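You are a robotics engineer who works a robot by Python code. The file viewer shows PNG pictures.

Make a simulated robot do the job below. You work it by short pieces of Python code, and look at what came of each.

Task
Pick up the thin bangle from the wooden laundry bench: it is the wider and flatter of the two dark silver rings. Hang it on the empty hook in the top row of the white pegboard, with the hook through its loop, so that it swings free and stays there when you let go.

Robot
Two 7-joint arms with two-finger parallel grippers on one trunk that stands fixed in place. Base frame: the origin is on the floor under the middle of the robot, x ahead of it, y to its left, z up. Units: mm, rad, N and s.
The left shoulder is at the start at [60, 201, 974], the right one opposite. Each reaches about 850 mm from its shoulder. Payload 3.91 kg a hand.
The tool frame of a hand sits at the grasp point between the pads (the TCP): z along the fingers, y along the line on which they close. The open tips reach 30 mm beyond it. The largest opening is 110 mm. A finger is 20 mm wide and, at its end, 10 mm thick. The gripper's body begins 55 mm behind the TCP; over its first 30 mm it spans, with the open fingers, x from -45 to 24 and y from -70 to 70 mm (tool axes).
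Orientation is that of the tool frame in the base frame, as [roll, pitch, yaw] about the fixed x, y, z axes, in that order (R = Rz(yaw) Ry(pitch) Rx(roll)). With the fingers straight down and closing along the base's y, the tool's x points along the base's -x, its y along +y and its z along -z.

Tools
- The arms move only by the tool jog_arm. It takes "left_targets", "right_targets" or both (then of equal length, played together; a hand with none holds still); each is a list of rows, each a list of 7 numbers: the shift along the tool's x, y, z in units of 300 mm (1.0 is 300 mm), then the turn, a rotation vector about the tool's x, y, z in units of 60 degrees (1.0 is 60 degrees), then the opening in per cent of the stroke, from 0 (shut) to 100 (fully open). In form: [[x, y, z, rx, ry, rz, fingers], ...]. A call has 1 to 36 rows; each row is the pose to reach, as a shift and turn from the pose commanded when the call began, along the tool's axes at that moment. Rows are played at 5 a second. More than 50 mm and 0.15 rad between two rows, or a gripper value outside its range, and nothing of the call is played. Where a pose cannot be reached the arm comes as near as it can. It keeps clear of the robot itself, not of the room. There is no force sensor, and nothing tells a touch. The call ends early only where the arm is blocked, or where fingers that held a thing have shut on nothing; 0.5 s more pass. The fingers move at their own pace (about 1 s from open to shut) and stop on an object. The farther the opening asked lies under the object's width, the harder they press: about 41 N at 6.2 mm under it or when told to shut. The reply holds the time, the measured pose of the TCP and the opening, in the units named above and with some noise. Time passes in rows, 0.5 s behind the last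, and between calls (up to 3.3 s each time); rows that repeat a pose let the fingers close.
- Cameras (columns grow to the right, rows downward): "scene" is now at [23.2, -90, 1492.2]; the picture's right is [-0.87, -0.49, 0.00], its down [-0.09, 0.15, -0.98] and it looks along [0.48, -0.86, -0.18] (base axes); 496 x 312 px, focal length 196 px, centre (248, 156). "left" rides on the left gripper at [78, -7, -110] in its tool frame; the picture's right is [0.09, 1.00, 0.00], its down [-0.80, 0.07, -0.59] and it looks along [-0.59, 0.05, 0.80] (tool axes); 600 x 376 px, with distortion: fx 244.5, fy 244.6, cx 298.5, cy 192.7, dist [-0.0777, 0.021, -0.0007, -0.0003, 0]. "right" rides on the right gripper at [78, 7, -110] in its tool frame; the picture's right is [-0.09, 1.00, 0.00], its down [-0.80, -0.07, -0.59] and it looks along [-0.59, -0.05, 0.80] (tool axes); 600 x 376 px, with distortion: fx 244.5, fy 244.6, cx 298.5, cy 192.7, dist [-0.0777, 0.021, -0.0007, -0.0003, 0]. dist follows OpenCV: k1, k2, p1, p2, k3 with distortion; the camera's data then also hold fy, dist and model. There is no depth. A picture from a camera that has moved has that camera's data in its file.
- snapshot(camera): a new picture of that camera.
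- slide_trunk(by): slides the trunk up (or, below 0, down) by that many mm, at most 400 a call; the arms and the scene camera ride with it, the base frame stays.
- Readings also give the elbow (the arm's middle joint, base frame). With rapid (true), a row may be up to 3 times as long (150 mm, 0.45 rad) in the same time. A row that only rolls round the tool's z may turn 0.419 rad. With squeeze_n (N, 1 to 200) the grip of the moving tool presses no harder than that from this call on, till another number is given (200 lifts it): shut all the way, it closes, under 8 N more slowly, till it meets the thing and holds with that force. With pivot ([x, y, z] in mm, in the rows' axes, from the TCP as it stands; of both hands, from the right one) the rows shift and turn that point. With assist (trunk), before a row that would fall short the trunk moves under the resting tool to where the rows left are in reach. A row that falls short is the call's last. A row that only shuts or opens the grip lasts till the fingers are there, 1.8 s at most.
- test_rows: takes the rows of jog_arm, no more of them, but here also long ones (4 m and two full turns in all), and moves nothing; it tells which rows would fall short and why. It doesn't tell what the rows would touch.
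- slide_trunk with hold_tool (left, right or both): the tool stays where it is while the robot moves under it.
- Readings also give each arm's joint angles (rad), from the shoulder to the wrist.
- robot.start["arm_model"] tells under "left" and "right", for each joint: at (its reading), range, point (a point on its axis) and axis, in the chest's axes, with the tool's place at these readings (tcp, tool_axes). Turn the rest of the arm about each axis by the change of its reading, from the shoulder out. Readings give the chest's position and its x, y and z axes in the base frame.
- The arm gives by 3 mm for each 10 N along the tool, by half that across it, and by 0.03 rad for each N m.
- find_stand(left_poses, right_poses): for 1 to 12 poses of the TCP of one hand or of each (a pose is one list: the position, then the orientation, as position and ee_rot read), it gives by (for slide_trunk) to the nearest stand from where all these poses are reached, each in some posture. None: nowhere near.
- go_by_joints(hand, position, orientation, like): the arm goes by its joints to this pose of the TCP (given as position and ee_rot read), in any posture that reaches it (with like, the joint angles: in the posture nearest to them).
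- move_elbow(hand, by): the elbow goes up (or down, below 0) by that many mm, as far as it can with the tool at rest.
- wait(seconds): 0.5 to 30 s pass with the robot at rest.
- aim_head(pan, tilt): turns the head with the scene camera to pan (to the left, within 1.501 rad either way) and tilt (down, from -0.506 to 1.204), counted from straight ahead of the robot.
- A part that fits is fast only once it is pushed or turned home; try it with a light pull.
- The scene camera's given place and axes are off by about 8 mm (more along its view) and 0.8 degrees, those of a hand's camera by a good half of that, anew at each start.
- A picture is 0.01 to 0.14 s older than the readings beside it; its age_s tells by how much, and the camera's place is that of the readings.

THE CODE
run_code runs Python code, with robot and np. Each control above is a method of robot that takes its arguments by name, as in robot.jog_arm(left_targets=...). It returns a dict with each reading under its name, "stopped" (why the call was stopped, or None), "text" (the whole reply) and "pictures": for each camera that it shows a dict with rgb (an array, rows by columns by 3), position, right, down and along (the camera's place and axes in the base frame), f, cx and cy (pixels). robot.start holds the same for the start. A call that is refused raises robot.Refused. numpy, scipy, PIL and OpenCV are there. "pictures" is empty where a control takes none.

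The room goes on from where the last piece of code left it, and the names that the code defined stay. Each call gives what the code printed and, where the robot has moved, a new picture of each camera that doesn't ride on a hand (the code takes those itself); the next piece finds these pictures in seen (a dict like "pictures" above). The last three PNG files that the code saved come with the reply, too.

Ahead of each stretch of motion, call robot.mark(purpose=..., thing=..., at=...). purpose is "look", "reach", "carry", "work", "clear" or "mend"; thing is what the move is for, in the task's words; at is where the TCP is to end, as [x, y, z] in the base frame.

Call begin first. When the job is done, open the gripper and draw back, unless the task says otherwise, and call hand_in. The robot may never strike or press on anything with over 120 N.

Request:
begin()

```text
The code runs in /workdir/runs/start0.
t: 0.0
left_position: [420.0, 201.5, 1214.2]
left_ee_rot: [3.141, -0.001, -3.14]
left_width: 110.0
left_joint angles: [-0.511, 0.278, -0.162, 0.991, -0.311, 1.983, 0.243]
left_elbow: [141.8, 269.7, 1293.6]
right_position: [419.2, -202.2, 1214.7]
right_ee_rot: [-3.14, -0.001, 3.141]
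right_width: 110.0
right_joint angles: [-0.478, 0.276, -0.11, 0.991, -0.325, 1.986, 0.253]
right_elbow: [144.4, -272.4, 1291.9]
trunk travel left (down, up): [-418.0, 172.0]
chest position: [1.5, 0.1, 974.8]
chest axes: [[1.0, 0.0, -0.0015], [0.0, 1.0, 0.0], [0.0015, 0.0, 1.0]]
head pan, tilt: [-1.056, 0.178]
at 0 s; pictures: scene
```

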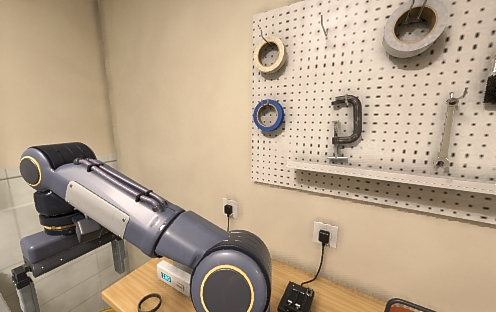

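```python
import numpy as np, cv2
from PIL import Image
s=robot.start
for k,v in s.items():
    if k not in('pictures',): print(k, v)
for k,p in s['pictures'].items():
    print(k,{a:b for a,b in p.items() if a!='rgb'})
def save(p,name,scale=2,crop=None):
    im=p['rgb'] if isinstance(p,dict) else p
    if crop: im=im[crop[1]:crop[3],crop[0]:crop[2]]
    im=cv2.resize(np.ascontiguousarray(im),None,fx=scale,fy=scale,interpolation=cv2.INTER_CUBIC)
    Image.fromarray(im).save(name)
S0=s['pictures']['scene']
save(S0,'s0.png',3)
r=robot.snapshot(camera='right'); R0=r['pictures']['right']; save(R0,'r0.png',2)
print(r['text'])
print({a:b for a,b in R0.items() if a!='rgb'})
r=robot.snapshot(camera='left'); L0=r['pictures']['left']; save(L0,'l0.png',2)
```

```text
stopped None
text t: 0.0
left_position: [420.0, 201.5, 1214.2]
left_ee_rot: [3.141, -0.001, -3.14]
left_width: 110.0
left_joint angles: [-0.511, 0.278, -0.162, 0.991, -0.311, 1.983, 0.243]
left_elbow: [141.8, 269.7, 1293.6]
right_position: [419.2, -202.2, 1214.7]
right_ee_rot: [-3.14, -0.001, 3.141]
right_width: 110.0
right_joint angles: [-0.478, 0.276, -0.11, 0.991, -0.325, 1.986, 0.253]
right_elbow: [144.4, -272.4, 1291.9]
trunk travel left (down, up): [-418.0, 172.0]
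chest position: [1.5, 0.1, 974.8]
chest axes: [[1.0, 0.0, -0.0015], [0.0, 1.0, 0.0], [0.0015, 0.0, 1.0]]
head pan, tilt: [-1.056, 0.178]
t 0.0
left_position [420.0, 201.5, 1214.2]
left_ee_rot [3.141, -0.001, -3.14]
left_width 110.0
left_joint angles [-0.511, 0.278, -0.162, 0.991, -0.311, 1.983, 0.243]
left_elbow [141.8, 269.7, 1293.6]
right_position [419.2, -202.2, 1214.7]
right_ee_rot [-3.14, -0.001, 3.141]
right_width 110.0
right_joint angles [-0.478, 0.276, -0.11, 0.991, -0.325, 1.986, 0.253]
right_elbow [144.4, -272.4, 1291.9]
trunk travel left (down, up) [-418.0, 172.0]
chest position [1.5, 0.1, 974.8]
chest axes [[1.0, 0.0, -0.0015], [0.0, 1.0, 0.0], [0.0015, 0.0, 1.0]]
head pan, tilt [-1.056, 0.178]
arm_model {'left': {'at': [-0.51191, 0.27786, -0.16266, 0.99082, -0.31015, 1.98217, 0.24295], 'range': [[-2.25147, 2.25147], [-1.46608, 2.05949], [-2.56563, 2.56563], [0.03491, 2.6529], [-2.86234, 2.86234], [-2.00713, 2.00713], [-3.00197, 3.00197]], 'point': [[58.7, 146.2, -150.9], [58.5, 201.4, 0.3], [82.6, 222.1, 96.6], [138.8, 270.2, 321.3], [227.6, 248.2, 361.5], [416.1, 201.5, 446.7], [416.3, 201.5, 376.7]], 'axis': [[-0.0014, 0.3429, 0.9394], [0.4903, 0.8189, -0.2982], [-0.2376, -0.2036, -0.9498], [0.3481, 0.895, -0.2789], [-0.8888, 0.2204, -0.4019], [0.2405, 0.9706, 0.0006], [-0.0024, 0.0, 1.0]], 'slides': [False, False, False, False, False, False, False], 'tcp': [416.6, 201.5, 241.7], 'tool_axes': [[-1.0, 0.0, -0.0024], [0.0, 1.0, 0.0], [0.0024, 0.0, -1.0]]}, 'right': {'at': [-0.47787, 0.27611, -0.11083, 0.99082, -0.32376, 1.98618, 0.25395], 'range': [[-2.25147, 2.25147], [-1.46608, 2.05949], [-2.56563, 2.56563], [0.03491, 2.6529], [-2.86234, 2.86234], [-2.00713, 2.00713], [-3.00197, 3.00197]], 'point': [[58.7, -146.2, -150.9], [58.5, -201.4, 0.3], [82.9, -222.9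, 96.4], [139.8, -273.1, 320.5], [228.1, -250.1, 360.9], [415.9, -201.4, 447.0], [416.0, -201.4, 377.0]], 'axis': [[0.0014, 0.3429, -0.9394], [-0.4604, 0.8341, 0.3037], [0.2406, -0.2121, 0.9472], [-0.3631, 0.8853, 0.2905], [0.8848, 0.2299, 0.4054], [-0.2513, 0.9679, -0.0004], [0.002, 0.0001, -1.0]], 'slides': [False, False, False, False, False, False, False], 'tcp': [416.3, -201.3, 242.0], 'tool_axes': [[-1.0, -0.0001, -0.002], [-0.0001, 1.0, 0.0001], [0.002, 0.0001, -1.0]]}}
scene {'position': array([  23.2,  -90. , 1492.2]), 'right': array([-0.8705, -0.4922,  0.0013]), 'down': array([-0.089 ,  0.1547, -0.9839]), 'along': array([ 0.4841, -0.8566, -0.1785]), 'f': 196.5, 'cx': 248.0, 'cy': 156.0, 'age_s': 0.087}
right {'position': array([ 342.4, -194.3, 1324.2]), 'right': array([ 8.780e-02,  9.961e-01, -3.000e-04]), 'down': array([ 0.8012, -0.0704,  0.5941]), 'along': array([ 0.5918, -0.0524, -0.8044]), 'f': 244.5, 'cx': 298.5, 'cy': 192.7, 'fy': 244.6, 'dist': array([-0.0777,  0.021 , -0.0007, -0.0003,  0.    ]), 'model': 'radial', 'age_s': 0.083}
left {'position': array([ 342.2,  194.5, 1325.4]), 'right': array([-8.730e-02,  9.962e-01, -3.000e-04]), 'down': array([0.8022, 0.0705, 0.5928]), 'along': array([ 0.5906,  0.0515, -0.8053]), 'f': 244.5, 'cx': 298.5, 'cy': 192.7, 'fy': 244.6, 'dist': array([-0.0777,  0.021 , -0.0007, -0.0003,  0.    ]), 'model': 'radial', 'age_s': 0.099}
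taken
{'position': array([ 342.4, -194.3, 1324.2]), 'right': array([ 8.780e-02,  9.961e-01, -3.000e-04]), 'down': array([ 0.8012, -0.0704,  0.5941]), 'along': array([ 0.5918, -0.0524, -0.8044]), 'f': 244.5, 'cx': 298.5, 'cy': 192.7, 'fy': 244.6, 'dist': array([-0.0777,  0.021 , -0.0007, -0.0003,  0.    ]), 'model': 'radial', 'age_s': 0.083}
at 0 s; pictures: s0.png, r0.png, l0.png
```

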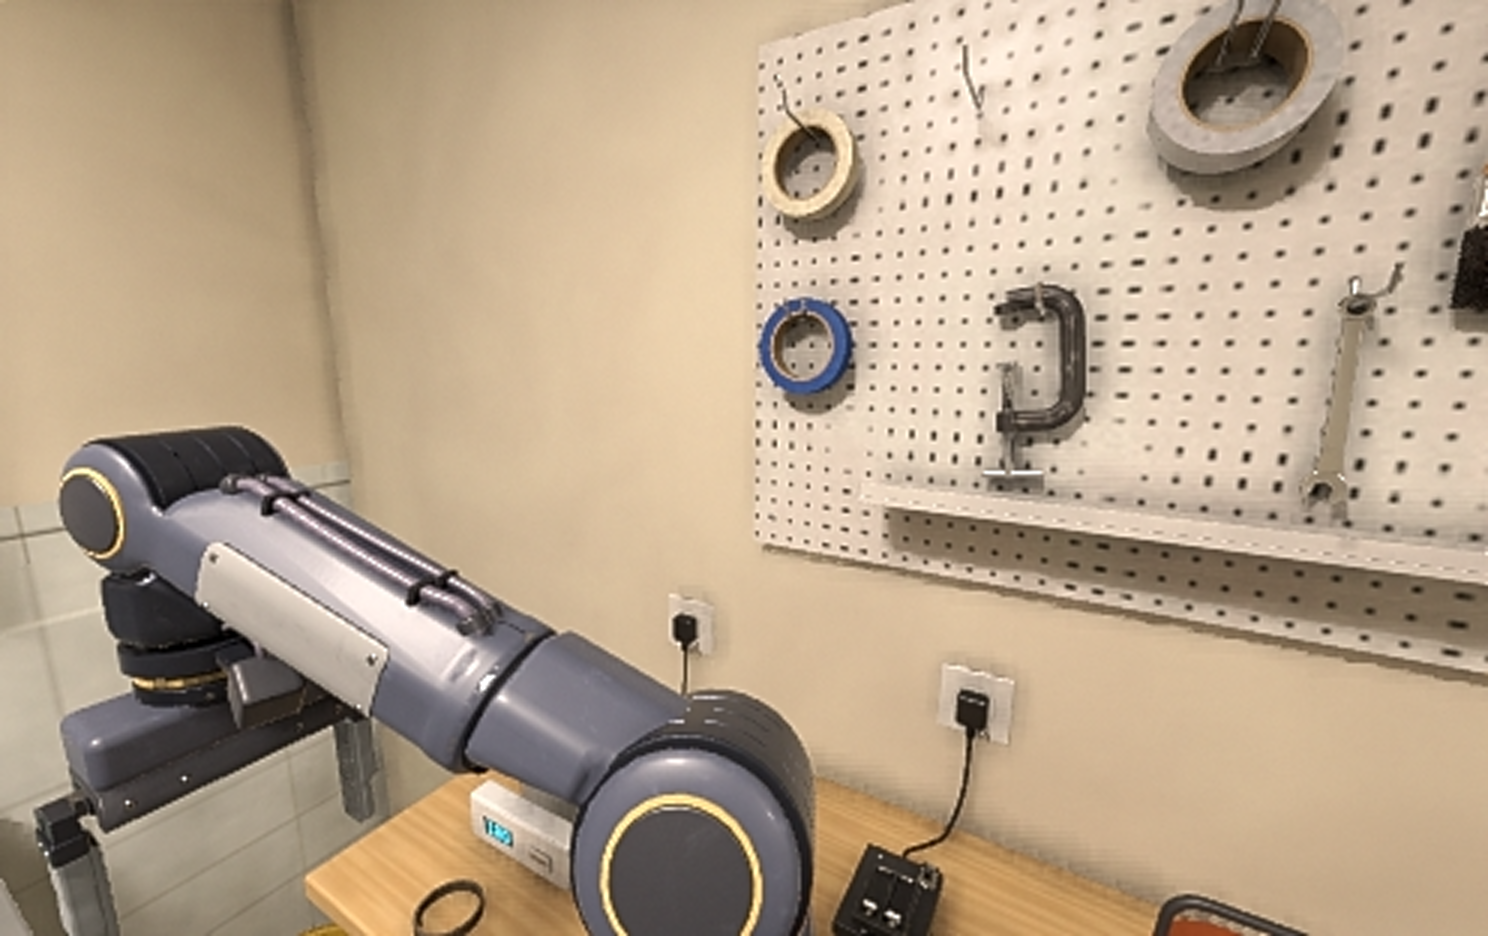

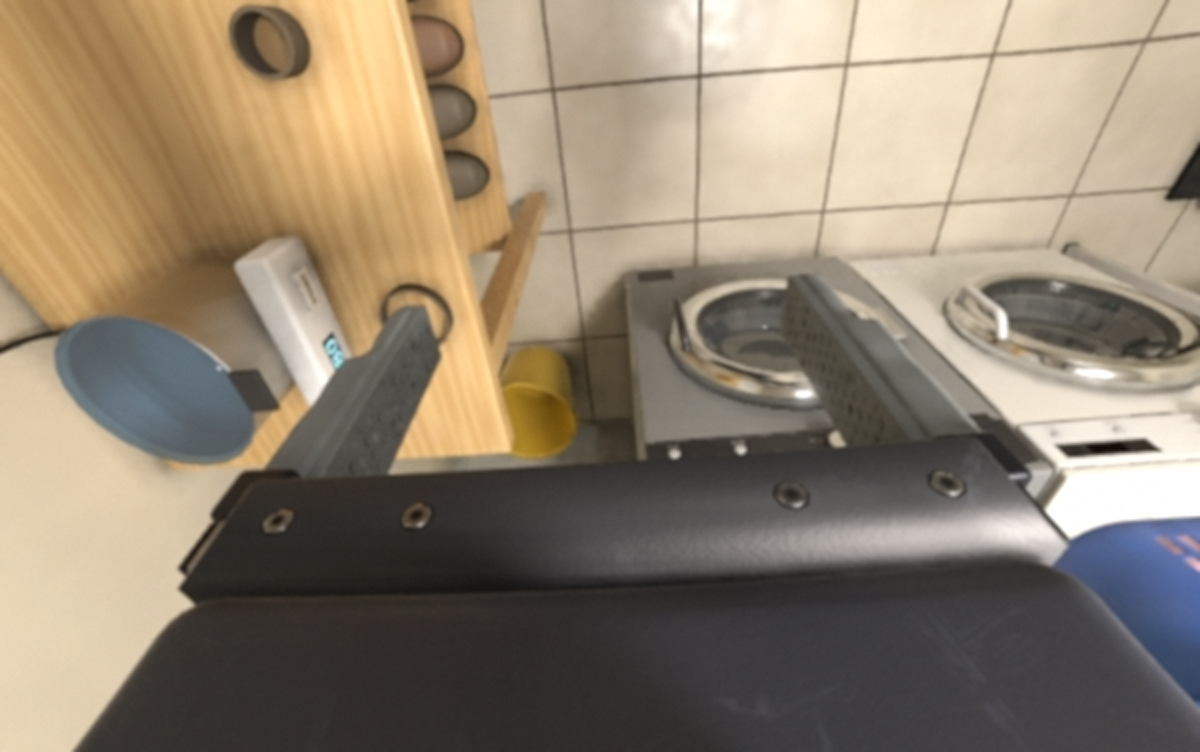

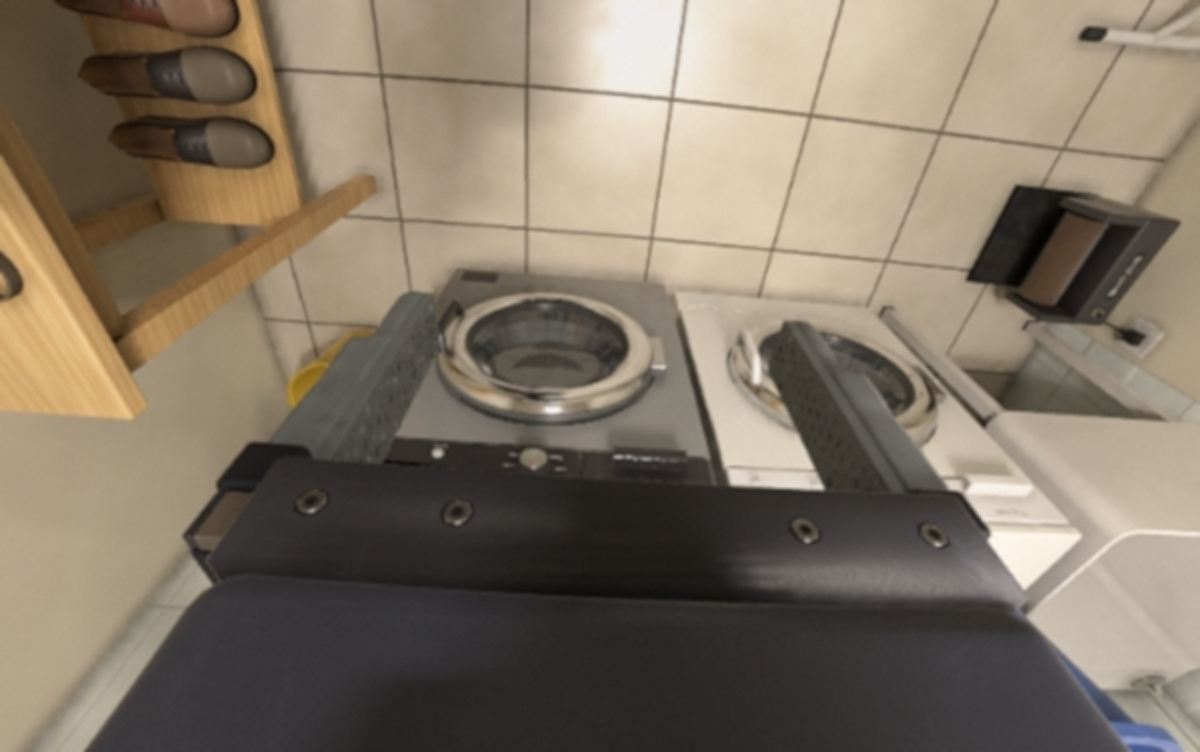

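```python
from scipy.spatial.transform import Rotation as Rot
from scipy.optimize import least_squares
def Kd(p):
    K=np.array([[p['f'],0,p['cx']],[0,p.get('fy',p['f']),p['cy']],[0,0,1.]])
    d=np.array(p.get('dist',np.zeros(5)),float)
    return K,d
def Rc(p): return np.stack([p['right'],p['down'],p['along']],1)
def ray(p,u,v):
    K,d=Kd(p)
    x=cv2.undistortPointsIter(np.array([[[u,v]]],float),K,d,None,None,(cv2.TERM_CRITERIA_COUNT|cv2.TERM_CRITERIA_EPS,100,1e-9))[0,0]
    r=Rc(p)@np.array([x[0],x[1],1.]); return np.array(p['position'],float), r/np.linalg.norm(r)
def proj(p,X):
    X=np.atleast_2d(np.array(X,float)); K,d=Kd(p)
    Xc=(X-p['position'])@Rc(p)
    uv,_=cv2.projectPoints(Xc,np.zeros(3),np.zeros(3),K,d); return uv[:,0]
def tri(obs):
    A=np.zeros((3,3));b=np.zeros(3)
    for p,u,v in obs:
        o,r=ray(p,u,v);M=np.eye(3)-np.outer(r,r);A+=M;b+=M@o
    X=np.linalg.solve(A,b)
    return X,[np.round(proj(p,X)[0]-[u,v],1) for p,u,v in obs]
def onplane(p,u,v,ax,val):
    o,r=ray(p,u,v);return o+r*(val-o[ax])/r[ax]
print(tri([(S0,149.5,302.5),(R0,208.3,157.5)]))
print('corner',tri([(S0,305/3,879/3),(R0,512/2,450/2),(L0,133/2,419/2)]))
save(S0,'a.png',8,(90,250,210,312)); save(R0,'b.png',6,(100,0,270,200)); save(S0,'c.png',8,(245,0,400,90))
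```

```text
(array([ 527.15540298, -374.6530938 ,  952.44536056]), [array([-2.2,  2.2]), array([-4.2,  0.4])])
corner (array([ 758.2471586 , -343.8840375 ,  892.07687581]), [array([-2.6,  3.3]), array([-3. ,  2.9]), array([-0.9, -1.1])])
at 0 s; pictures: a.png, b.png, c.png
```

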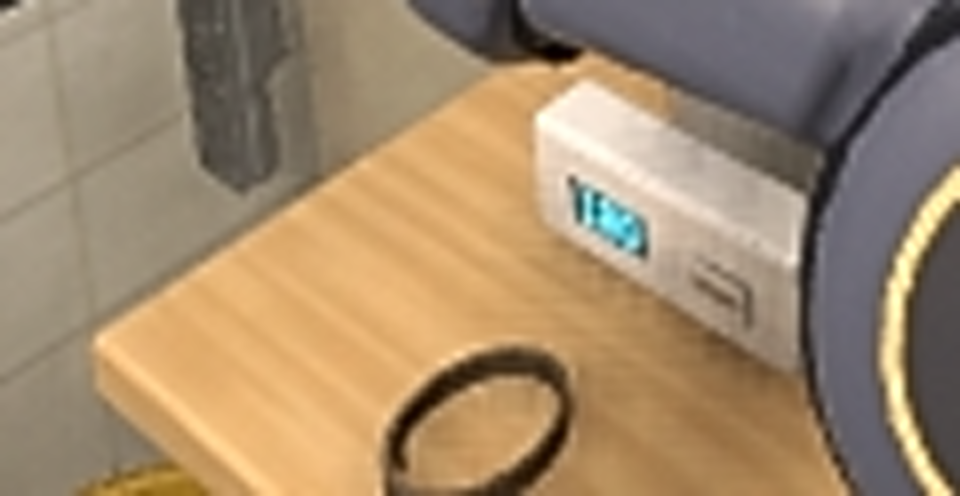

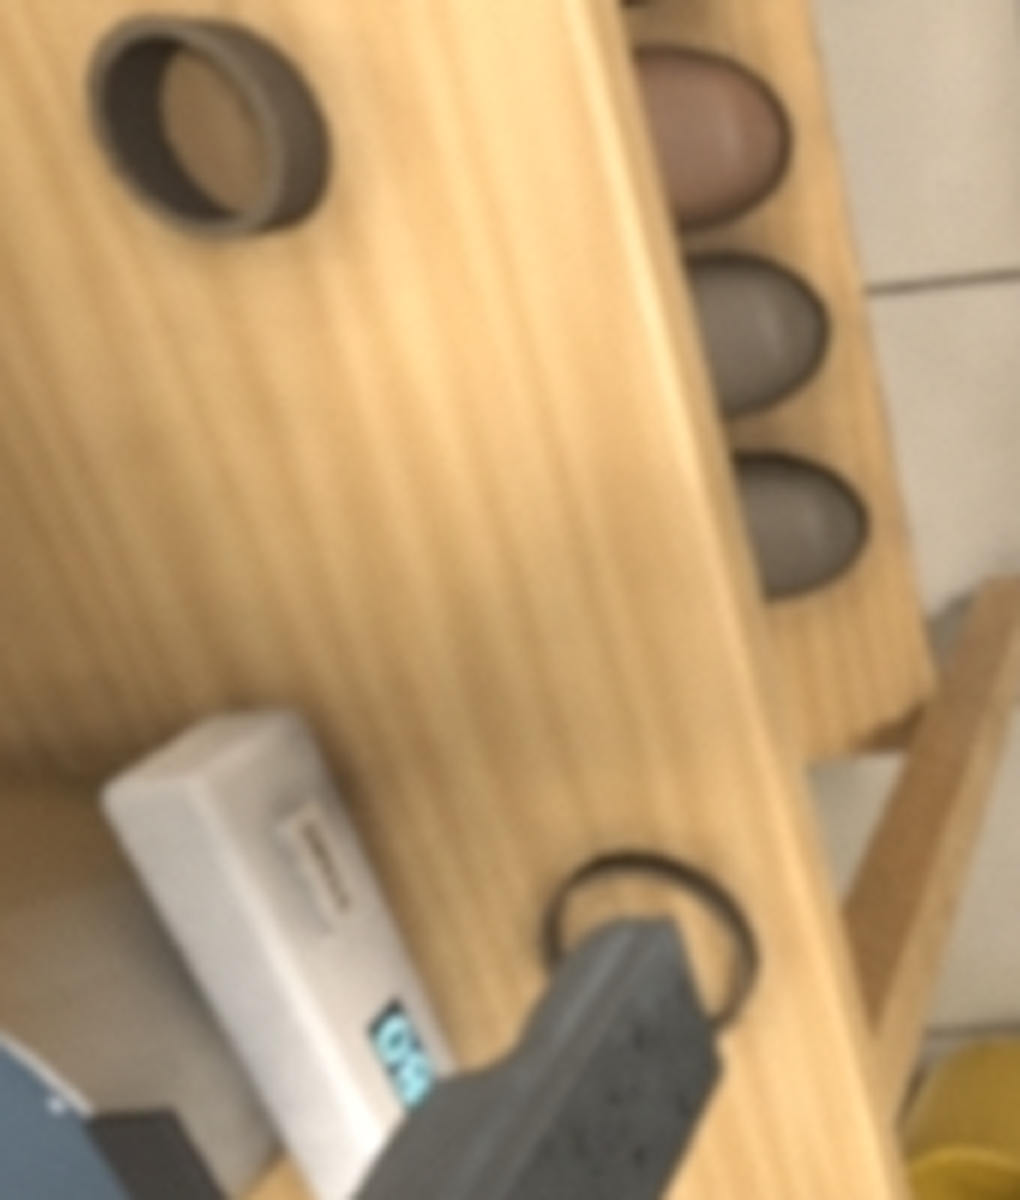

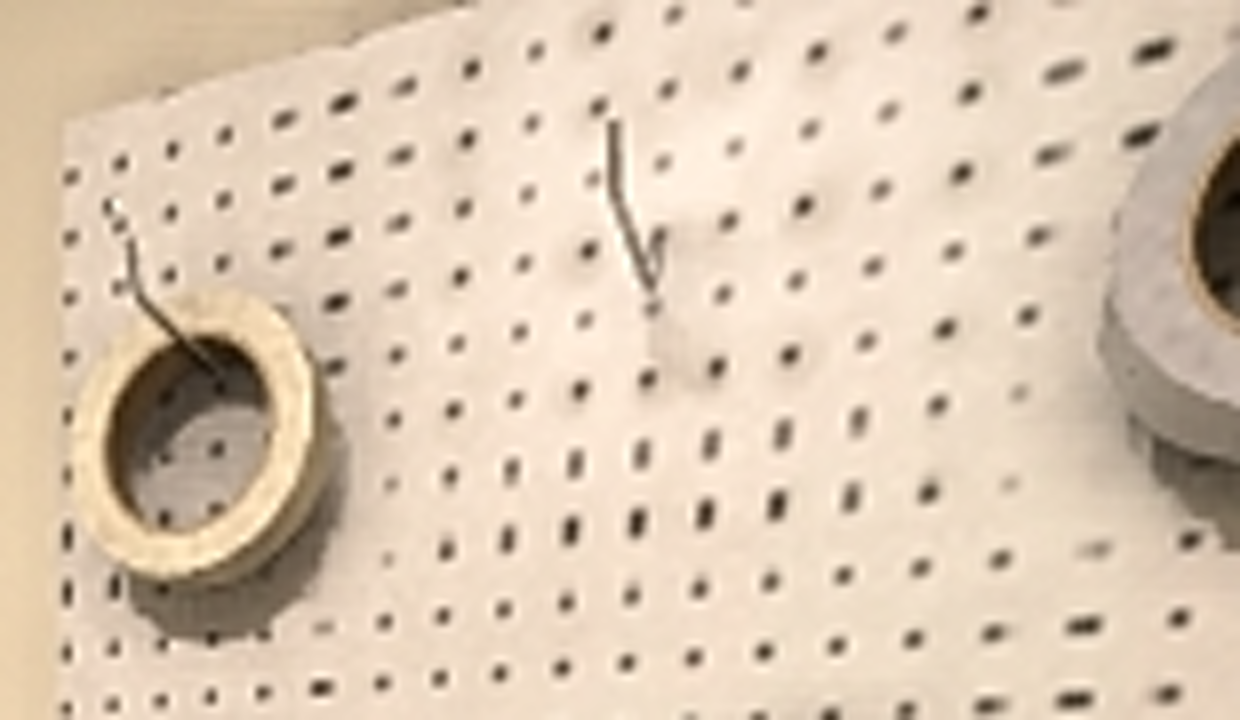

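```python
print('corner',tri([(R0,512/2,450/2),(L0,133/2,419/2)]))
save(L0,'a.png',8,(0,100,110,220)); save(R0,'b.png',8,(170,130,290,240))
robot.mark(purpose='look',thing='white pegboard',at=[419,-202,1214])
r=robot.aim_head(pan=-1.40,tilt=0.0); print(r['text']); print(r['pictures'].keys())
S1=r['pictures'].get('scene') or robot.snapshot(camera='scene')['pictures']['scene']
print({a:b for a,b in S1.items() if a!='rgb'})
save(S1,'s1.png',3)
```

```text
corner (array([ 751.0868302 , -334.02058595,  896.58835965]), [array([0.1, 1.9]), array([ 0.3, -1.9])])
t: 1.2
left_position: [420.2, 201.2, 1214.1]
left_ee_rot: [3.141, -0.002, -3.14]
left_width: 110.0
left_joint angles: [-0.511, 0.279, -0.162, 0.99, -0.309, 1.983, 0.243]
left_elbow: [141.8, 269.7, 1293.6]
right_position: [419.4, -202.3, 1214.5]
right_ee_rot: [-3.14, -0.001, 3.141]
right_width: 110.0
right_joint angles: [-0.476, 0.278, -0.112, 0.991, -0.323, 1.986, 0.253]
right_elbow: [144.4, -272.4, 1291.9]
trunk travel left (down, up): [-418.0, 172.0]
chest position: [1.5, 0.1, 974.8]
chest axes: [[1.0, 0.0, -0.0015], [0.0, 1.0, 0.0], [0.0015, 0.0, 1.0]]
head pan, tilt: [-1.398, -0.002]
dict_keys([])
{'position': array([ -10.4,  -99. , 1510.7]), 'right': array([-0.9852, -0.1717,  0.0015]), 'down': array([-0.0013, -0.0013, -1.    ]), 'along': array([ 0.1717, -0.9852,  0.0011]), 'f': 196.5, 'cx': 248.0, 'cy': 156.0, 'age_s': 0.084}
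at 1 s; pictures: scene, a.png, b.png, s1.png
```

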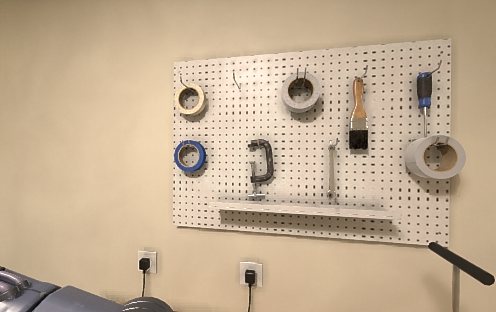

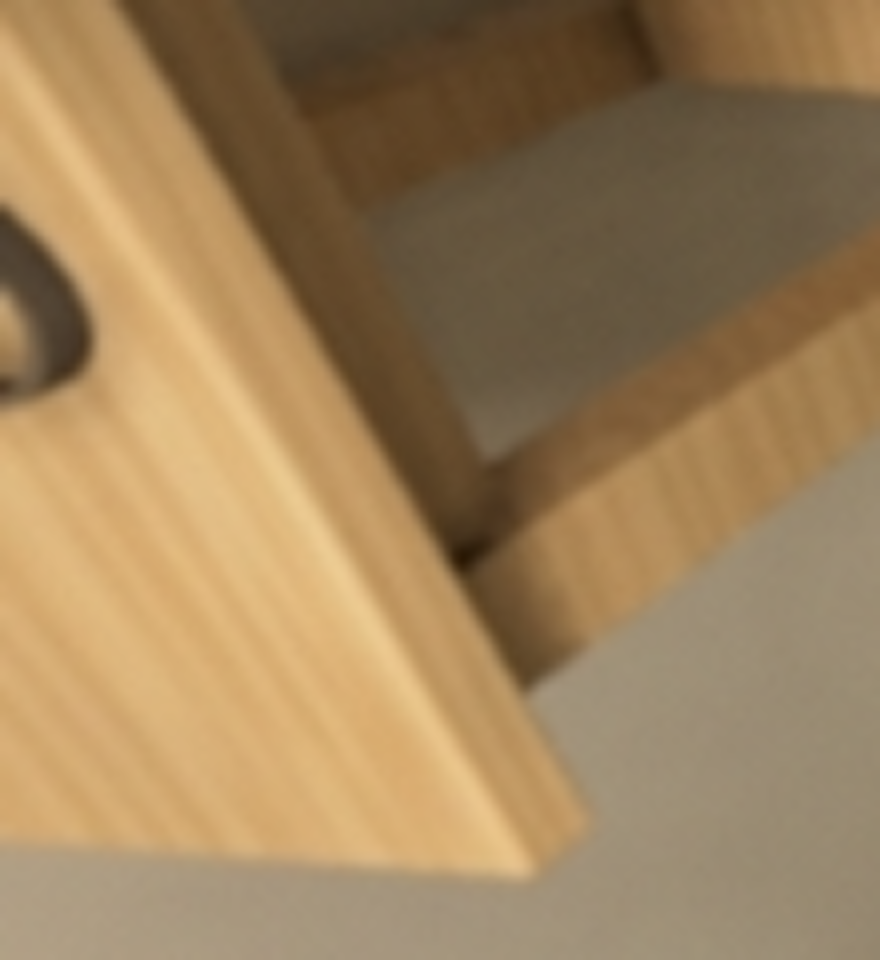

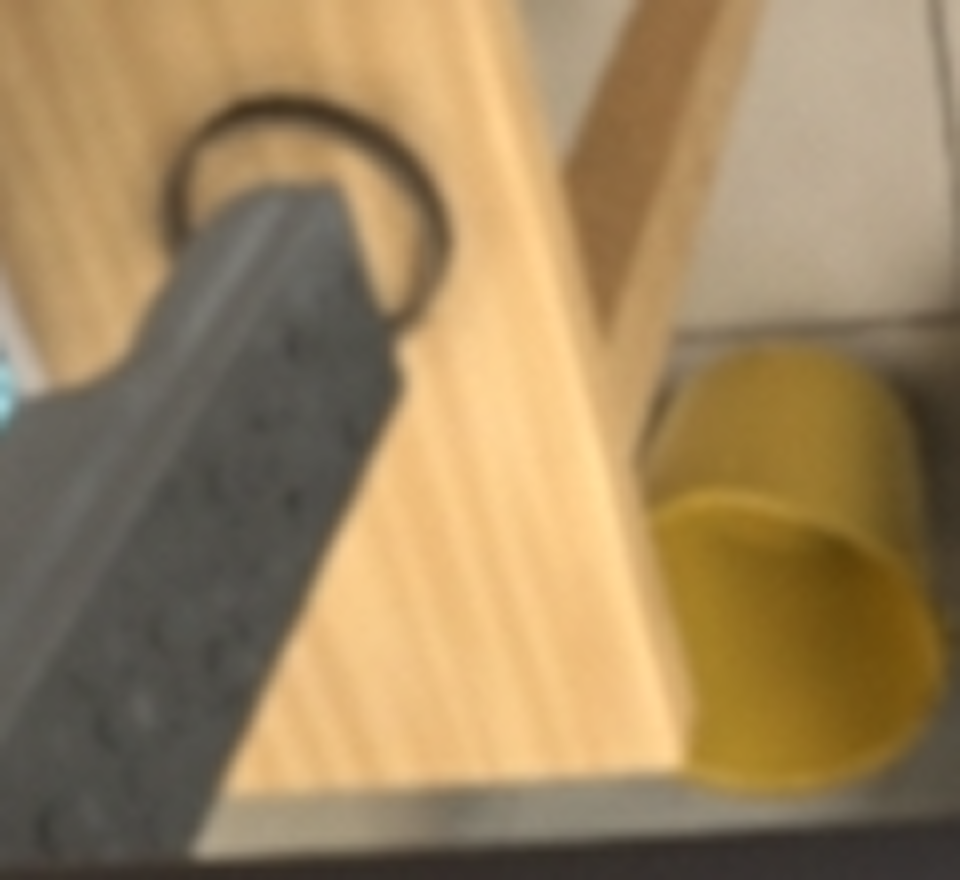

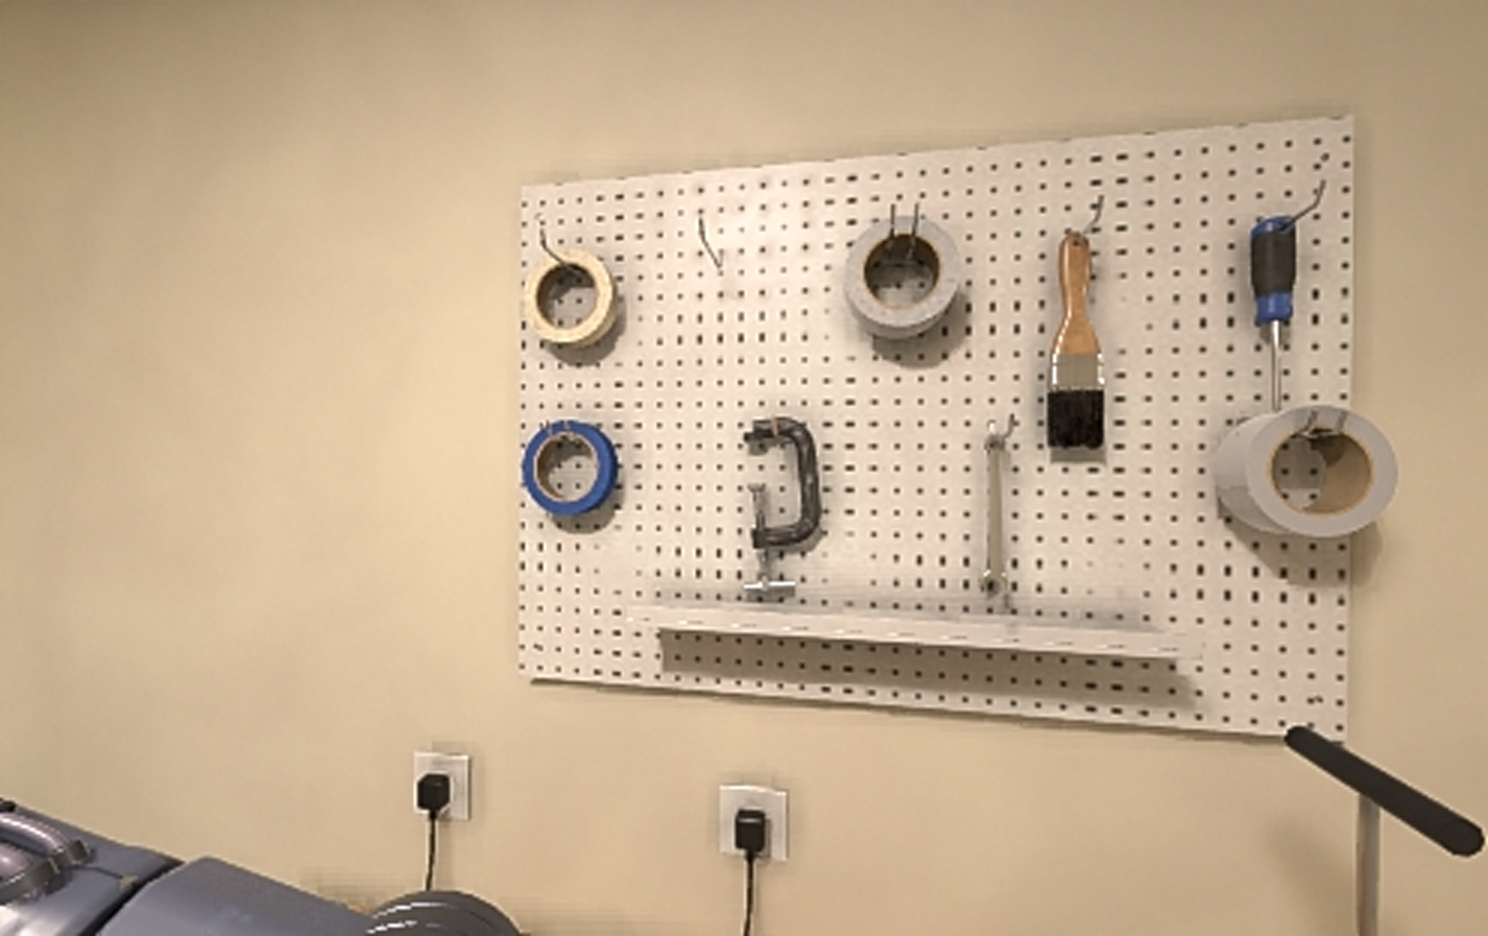

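```python
def avg(cam,n=6):
    ps=[robot.snapshot(camera=cam)['pictures'][cam] for i in range(n)]
    p=dict(ps[-1]); p['rgb']=np.mean([q['rgb'].astype(float) for q in ps],0).round().astype(np.uint8)
    for k in('position','right','down','along'): p[k]=np.mean([q[k] for q in ps],0)
    return p
S1=avg('scene'); save(S1,'a.png',10,(165,45,300,130))
robot.mark(purpose='look',thing='thin bangle on the laundry bench',at=[419,-202,1214])
r=robot.aim_head(pan=-0.95,tilt=0.68)
S2=avg('scene'); print({a:b for a,b in S2.items() if a!='rgb'})
save(S2,'s2.png',3)
```

```text
{'position': array([  26.9,  -76.3, 1441.7]), 'right': array([-0.8128, -0.5825,  0.0012]), 'down': array([-0.3678,  0.5116, -0.7765]), 'along': array([ 0.4517, -0.6317, -0.6301]), 'f': 196.5, 'cx': 248.0, 'cy': 156.0, 'age_s': 0.101}
at 3 s; pictures: scene, a.png, s2.png
```

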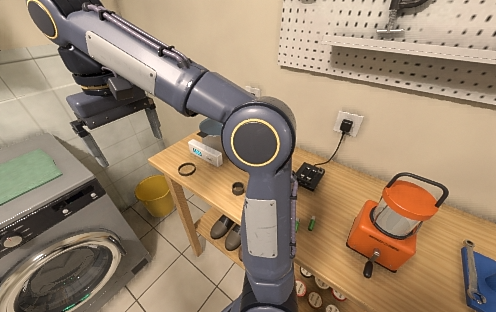

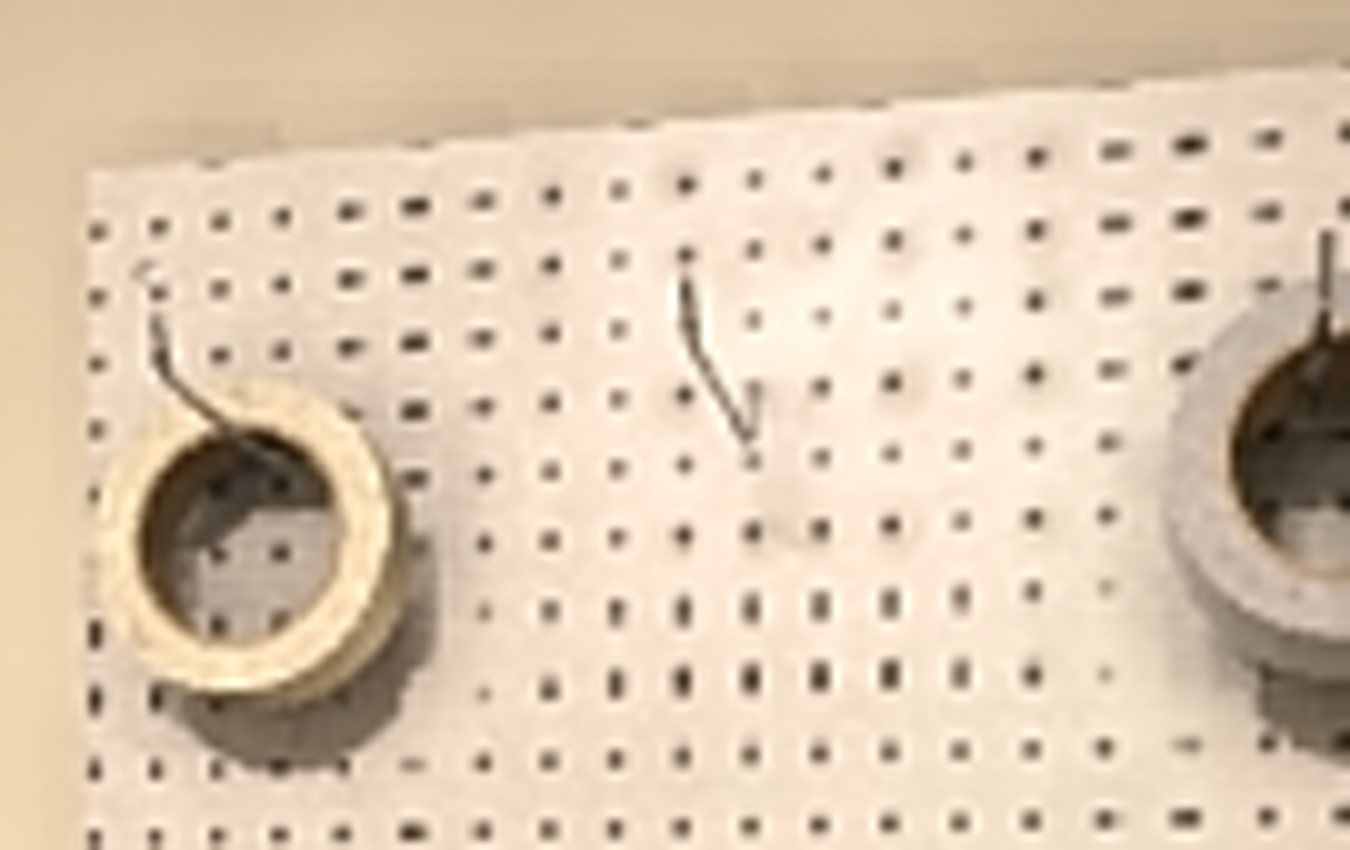

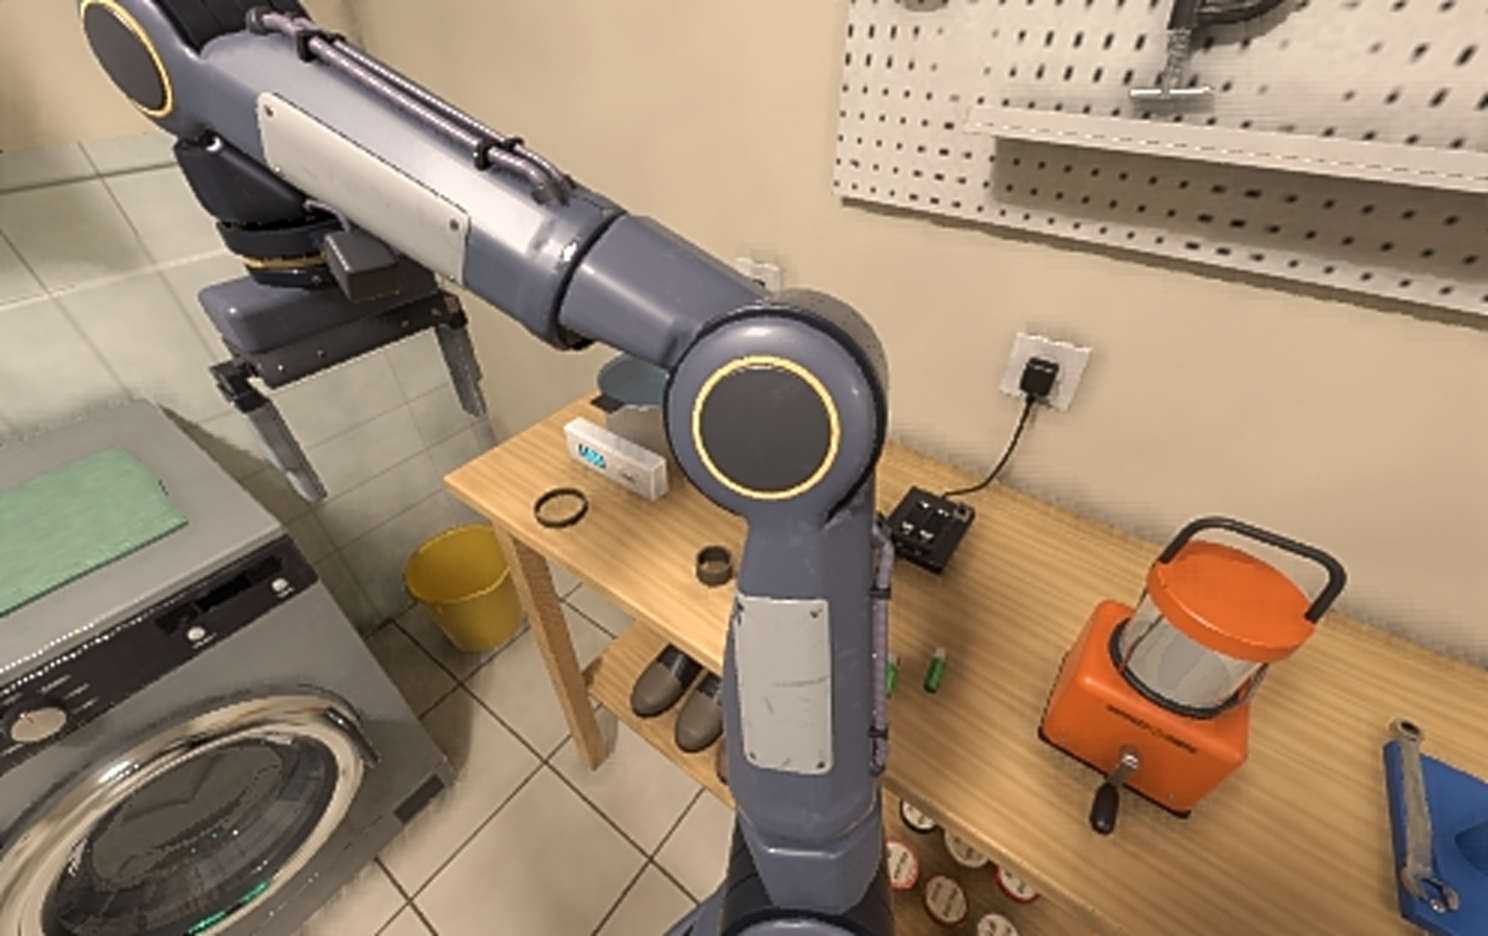

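```python
R0=avg('right');L0=avg('left')
save(S2,'a.png',12,(140,125,250,200))
def c(x,y,s,x0=0,y0=0): return ((x+.5)/s-.5+x0,(y+.5)/s-.5+y0)
print('corner',tri([(R0,*c(684,768,8,170,130)),(L0,*c(533,880,8,0,100)),(S2,*c(444,477,3)),(S0,*c(95,345,8,90,250))]))
for z in(885,895,905):
    print(z,onplane(S2,*c(561,507,3),2,z+5),onplane(R0,*c(308,222,8,170,130),2,z+5),onplane(S0,*c(480,435,8,90,250),2,z+5))
    print('  ',onplane(R0,*c(166,215,8,170,130),2,z+5),onplane(R0,*c(452,240,8,170,130),2,z+5),onplane(L0,*c(95,335,8,0,100),2,z))
    print('  napkin',onplane(S2,*c(714,566,3),2,z+15),onplane(R0,*c(210,128,6,100,0),2,z+15))
print(tri([(S2,*c(714,566,3)),(R0,*c(210,128,6,100,0))]))
# board
print('BL',tri([(S0,*c(755,545,3)),(S1,*c(519,677,3)),(S2,*c(833,197,3))]))
print('TL',tri([(S0,*c(64,124,8,245,0)),(S1,*c(88,172,10,165,45))]))
print('plug',tri([(S0,*c(973,708,3)),(S1,*c(750,829,3)),(S2,*c(1039,377,3))]))
for y in (-760,-780,-800):
    print(y,[onplane(S1,*c(u,v,3),1,y).round(1) for u,v in((521,187),(1354,115),(519,677),(1345,740))])
    print([onplane(S1,*c(u,v,10,165,45),1,y).round(1) for u,v in((754,179),(751,826),(97,231),(1036,156),(752,458),(748,440))])
```

```text
corner (array([ 760.83922299, -348.51742464,  891.73950253]), [array([-3.6,  3.3]), array([-1.8, -0.4]), array([-1.1,  1.5]), array([-1.2,  2.3])])
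885 [ 579.54092652 -414.28315882  890.        ] [ 557.30088656 -396.3102685   890.        ] [ 581.72435322 -413.10651227  890.        ]
   [ 551.84142169 -432.06574124  890.        ] [ 565.80100438 -361.06454056  890.        ] [ 586.53059808 -378.90509813  885.        ]
  napkin [ 337.02737866 -445.7220927   900.        ] [ 319.53396282 -435.29274243  900.        ]
895 [ 569.52387148 -408.15694605  900.        ] [ 552.35616568 -391.65795817  900.        ] [ 572.44962135 -407.741077    900.        ]
   [ 547.02249492 -426.58957209  900.        ] [ 560.66042824 -357.22434377  900.        ] [ 580.9894855  -365.88954186  895.        ]
  napkin [ 331.30230244 -438.9024122   910.        ] [ 320.08033163 -429.61130982  910.        ]
905 [ 559.50681644 -402.03073327  910.        ] [ 547.41144479 -387.00564783  910.        ] [ 563.17488948 -402.37564172  910.        ]
   [ 542.20356816 -421.11340293  910.        ] [ 555.5198521  -353.38414699  910.        ] [ 575.44837292 -352.87398559  905.        ]
  napkin [ 325.57722623 -432.0827317   920.        ] [ 320.62670043 -423.92987722  920.        ]
(array([ 320.50735466, -422.81671008,  928.1629649 ]), [array([-0.6,  0.7]), array([-2.5, -0.1])])
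BL (array([ 421.39146294, -825.47793708, 1229.16108328]), [array([ 0.1, -0.6]), array([0.4, 0.8]), array([-0.4, -0.2])])
TL (array([ 412.22886399, -810.7456398 , 1881.40096833]), [array([-0.1, -0.3]), array([0.1, 0.3])])
plug (array([ 104.36691476, -807.20956803, 1072.07238241]), [array([-0. , -0.1]), array([0.5, 0.4]), array([-0.4, -0.4])])
-760 [array([ 382.7, -760. , 1855. ]), array([-491.3, -760. , 1853.9]), array([ 384.1, -760. , 1257.5]), array([-484.1, -760. , 1250.4])]
[array([ 133.4, -760. , 1833.3]), array([ 134.1, -760. , 1610.7]), array([ 379. , -760. , 1834.1]), array([  36.6, -760. , 1833.3]), array([ 134. , -760. , 1737.3]), array([ 135.4, -760. , 1743.6])]
-780 [array([ 394.6, -780. , 1865.4]), array([-505.9, -780. , 1864.2]), array([ 396. , -780. , 1249.9]), array([-498.4, -780. , 1242.5])]
[array([ 137.8, -780. , 1843.1]), array([ 138.5, -780. , 1613.7]), array([ 390.8, -780. , 1843.9]), array([  38.1, -780. , 1843. ]), array([ 138.3, -780. , 1744.2]), array([ 139.8, -780. , 1750.6])]
-800 [array([ 406.4, -800. , 1875.9]), array([-520.4, -800. , 1874.6]), array([ 407.9, -800. , 1242.2]), array([-512.7, -800. , 1234.6])]
[array([ 142.1, -800. , 1852.8]), array([ 142.9, -800. , 1616.7]), array([ 402.5, -800. , 1853.6]), array([  39.5, -800. , 1852.8]), array([ 142.7, -800. , 1751. ]), array([ 144.2, -800. , 1757.7])]
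at 3 s; pictures: a.png
```

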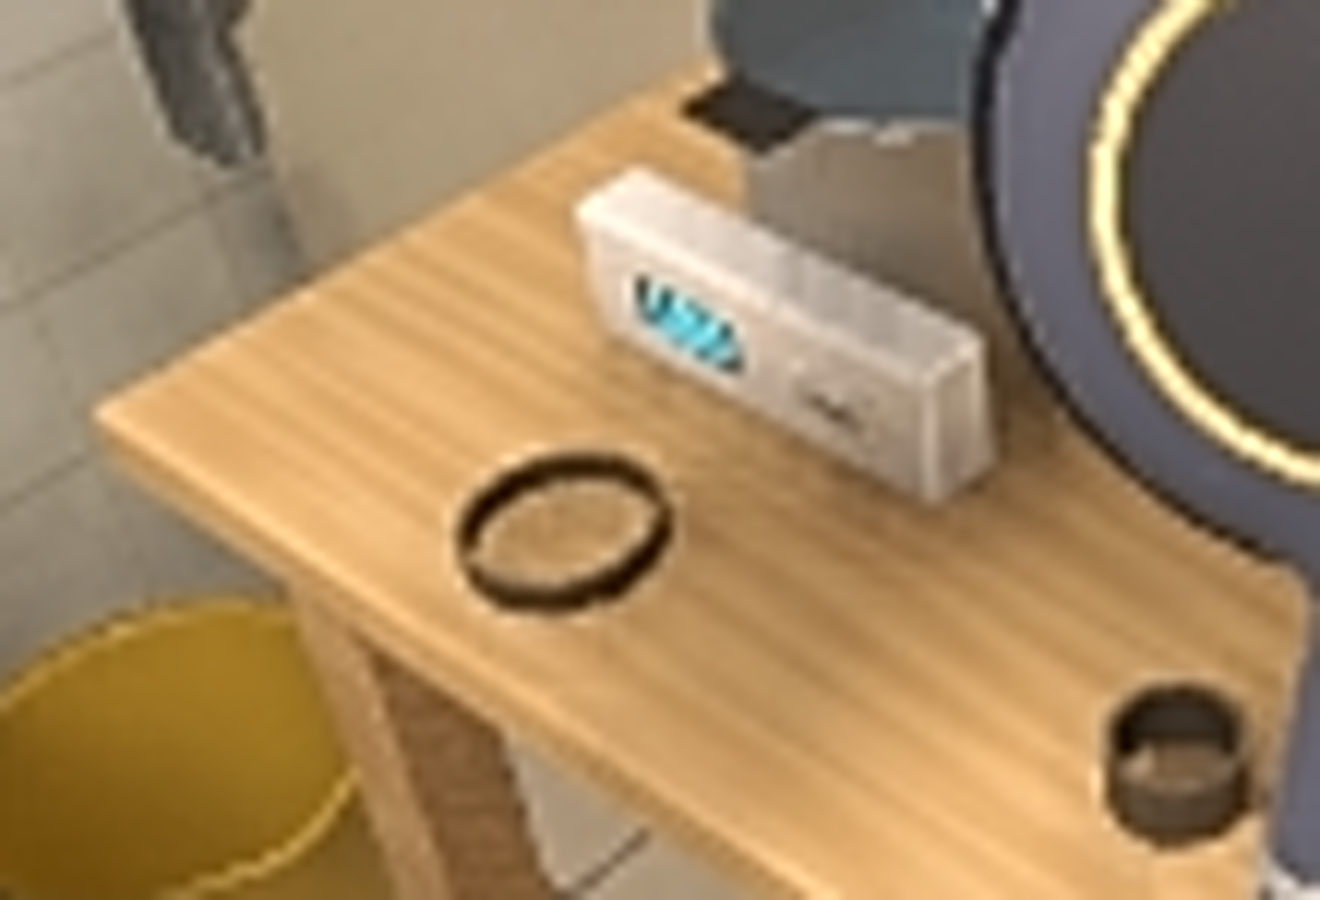

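```python
for nm,(u,v) in dict(bl=(610,340),br=(935,503),br2=(998,462)).items(): print(nm,onplane(S2,*c(u,v,12,140,125),2,895).round())
b=onplane(S2,*c(935,503,12,140,125),2,895); print('clock top',onplane(S2,*c(925,380,12,140,125),1,b[1]).round())
for nm,a,b in(('tip',(685,275),(613,122)),('bend',(694,345),(617,195)),('root',(748,440),(654,290))):
    print(nm,onplane(S1,*c(*a,10,165,45),0,138).round(),onplane(S0,*c(*b,8,245,0),0,138).round())
print(onplane(S0,*c(653,308,8,245,0),1,-778))
last=r
def pose(r=None):
    r=r or last
    return np.array(r['right_position'],float),Rot.from_euler('xyz',r['right_ee_rot'])
def rows_from(P,Rs,G,base=None):
    p0,R0_=base or pose()
    out=[]
    for p,R,g in zip(P,Rs,G):
        out.append([*(R0_.inv().apply(p-p0)/300),*((R0_.inv()*R).as_rotvec()/np.radians(60)),float(g)])
    return [[float(x) for x in o] for o in out]
def ease(n,a=0.3):
    t=np.linspace(0,1,2001); v=np.minimum(1,np.minimum(t,1-t)/a); v=np.sin(v*np.pi/2)**1.5; s=np.cumsum(v); s=(s-s[0])/(s[-1]-s[0])
    return np.interp(np.arange(1,n+1)/n,t,s)
def line(p1,R1,n,g0,g1,base=None,ctrl=None):
    p0,Ra=base or pose(); p1=np.array(p1,float); s=ease(n); rv=(Ra.inv()*R1).as_rotvec()
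    if ctrl is None: P=[p0+(p1-p0)*k for k in s]
    else: P=[(1-k)**2*p0+2*k*(1-k)*np.array(ctrl)+k*k*p1 for k in s]
    return P,[Ra*Rot.from_rotvec(rv*k) for k in s],[g0+(g1-g0)*k for k in s]
def steps(rows):
    a=np.vstack([np.zeros(7),rows]); 
    return np.linalg.norm(np.diff(a[:,:3],axis=0),axis=1).max()*300, max((Rot.from_rotvec(a[i,3:6]*np.pi/3).inv()*Rot.from_rotvec(a[i+1,3:6]*np.pi/3)).magnitude() for i in range(len(rows)))
Rg=Rot.from_matrix(np.array([[0,1,0],[1,0,0],[0,0,-1.]]).T)
def Rh(up): return Rot.from_rotvec([-np.radians(90+up),0,0])*Rg
print(Rh(15).as_matrix().round(2))
rows=rows_from(*line([562,-398,1010],Rg,16,100,100)); print(steps(rows))
rows2=rows+rows_from([np.array([562,-398,925.])],[Rg],[100])
print(robot.test_rows(right_targets=rows2)['text'])
for up in(0,5,10,15,20,30):
    print(up,robot.find_stand(right_poses=[[139,-620,1765,*Rh(up).as_euler('xyz')],[139,-700,1745,*Rh(up).as_euler('xyz')]])['text'])
```

```text
bl [ 642. -491.  895.]
br [ 481. -495.  895.]
br2 [ 478. -524.  895.]
clock top [ 479. -495.  951.]
tip [ 138. -682. 1768.] [ 138. -680. 1763.]
bend [ 138. -694. 1751.] [ 138. -694. 1747.]
root [ 138. -772. 1748.] [ 138. -777. 1746.]
[ 138.02384879 -778.         1740.02319785]
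[[ 0.    1.    0.  ]
 [-0.26  0.   -0.97]
 [-0.97  0.    0.26]]
(np.float64(26.993227897046584), 0.13372996740300067)
every row is in reach
0 by: None
5 by: None
10 by: None
15 by: None
20 by: None
30 by: None
at 3 s; pictures: scene
```

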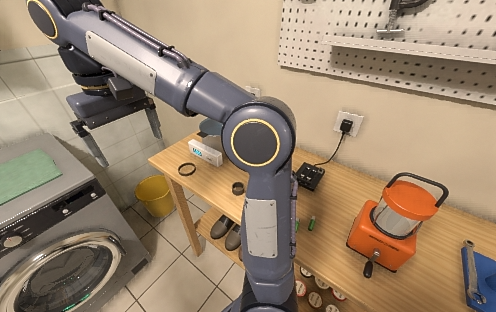

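```python
import warnings; warnings.filterwarnings('ignore')
M=robot.start['arm_model']['right']
q0=np.array(M['at']);rng=np.array(M['range']);PT=np.array(M['point']);AX=np.array(M['axis']);AX/=np.linalg.norm(AX,axis=1)[:,None]
T0=np.array(M['tool_axes']).T
def rodr(a,t):
    K=np.array([[0,-a[2],a[1]],[a[2],0,-a[0]],[-a[1],a[0],0]]);return np.eye(3)+np.sin(t)*K+(1-np.cos(t))*K@K
def fk(q,cz=974.8):
    R=np.eye(3);t=np.zeros(3);pts=[]
    for i in range(7):
        Ri=rodr(AX[i],q[i]-q0[i]); pts.append(R@PT[i]+t)
        t=t+R@(PT[i]-Ri@PT[i]);R=R@Ri
    o=np.array([1.5,0,cz])
    return R@np.array(M['tcp'])+t+o,R@T0,np.array(pts)+o
def ik(p,R,cz,qi,marg=0.03):
    Rm=R.as_matrix()
    def f(q):
        a,b,_=fk(q,cz);return np.r_[a-p,300*cv2.Rodrigues(b@Rm.T)[0].ravel(),0.05*(q-qi)]
    s=least_squares(f,np.clip(qi,rng[:,0]+marg+1e-3,rng[:,1]-marg-1e-3),bounds=(rng[:,0]+marg,rng[:,1]-marg),max_nfev=60)
    return s.x,np.linalg.norm(s.fun[:6])
rs=np.random.RandomState(0)
for up in(0,15,30,45):
  for p in([139,-660,1750],[139,-715,1735]):
    sol=[ik(np.array(p,float),Rh(up),1146,q0 if i==0 else rs.uniform(rng[:,0],rng[:,1])) for i in range(8)]
    sol.sort(key=lambda s:round(s[1],0))
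    print(up,p,sol[0][0].round(2),round(sol[0][1],1),fk(sol[0][0],1146)[2][3].round(),robot.find_stand(right_poses=[[*p,*Rh(up).as_euler('xyz')]])['text'])
```

```text
0 [139, -660, 1750] [ 0.31  0.1  -0.33  0.06 -0.99  1.14  0.16] 8.3 [  92. -326. 1459.] by: None
0 [139, -715, 1735] [ 0.86  0.15  0.04  0.06 -0.82  1.04  0.16] 16.8 [  93. -352. 1447.] by: None
15 [139, -660, 1750] [ 0.03 -0.17 -0.28  0.67 -1.67  0.86  0.63] 0.0 [ 1.000e+00 -3.140e+02  1.459e+03] by: None
15 [139, -715, 1735] [-0.41 -0.09 -1.01  0.54 -1.39  0.69  0.58] 0.0 [  30. -329. 1458.] by: None
30 [139, -660, 1750] [ 0.26 -0.26 -0.28  0.94 -2.05  0.6   1.18] 0.0 [ -24. -293. 1461.] by: None
30 [139, -715, 1735] [ 0.17 -0.14 -0.63  0.82 -1.99  0.43  1.32] 0.0 [  11. -308. 1463.] by: None
45 [139, -660, 1750] [ 0.12 -0.28 -0.49  1.06 -2.73  0.61  1.82] 0.0 [ -33. -302. 1455.] by: None
45 [139, -715, 1735] [-0.24 -0.2  -0.99  0.92 -2.83  0.54  2.04] 0.0 [  -5. -330. 1452.] by: None
at 3 s; pictures: scene
```

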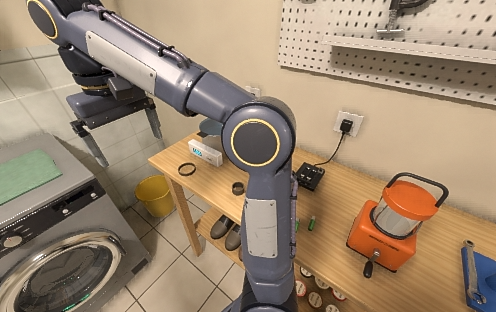

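```python
for up in(10,15,20,30,45):
    P=[np.array(x,float) for x in([562,-398,1010],[450,-520,1300],[139,-640,1750-170],[139,-715,1735-170])]
    Rs=[Rg,Rh(-30),Rh(up),Rh(up)]
    print(up,robot.test_rows(right_targets=rows_from(P,Rs,[60]*4))['text'])
for z in(1500,1570,1600,1650,1700,1720):
    print(z,[robot.find_stand(right_poses=[[139,-715,z,*Rh(up).as_euler('xyz')]])['text'] for up in(15,30,45)])
```

```text
10 every row is in reach
15 every row is in reach
20 every row is in reach
30 every row is in reach
45 every row is in reach
1500 ['by: 100.0', 'by: 100.0', 'by: 100.0']
1570 ['by: 100.0', 'by: 100.0', 'by: 100.0']
1600 ['by: 100.0', 'by: 100.0', 'by: 100.0']
1650 ['by: 100.0', 'by: 100.0', 'by: 100.0']
1700 ['by: None', 'by: None', 'by: 100.0']
1720 ['by: None', 'by: None', 'by: None']
at 3 s; pictures: scene
```

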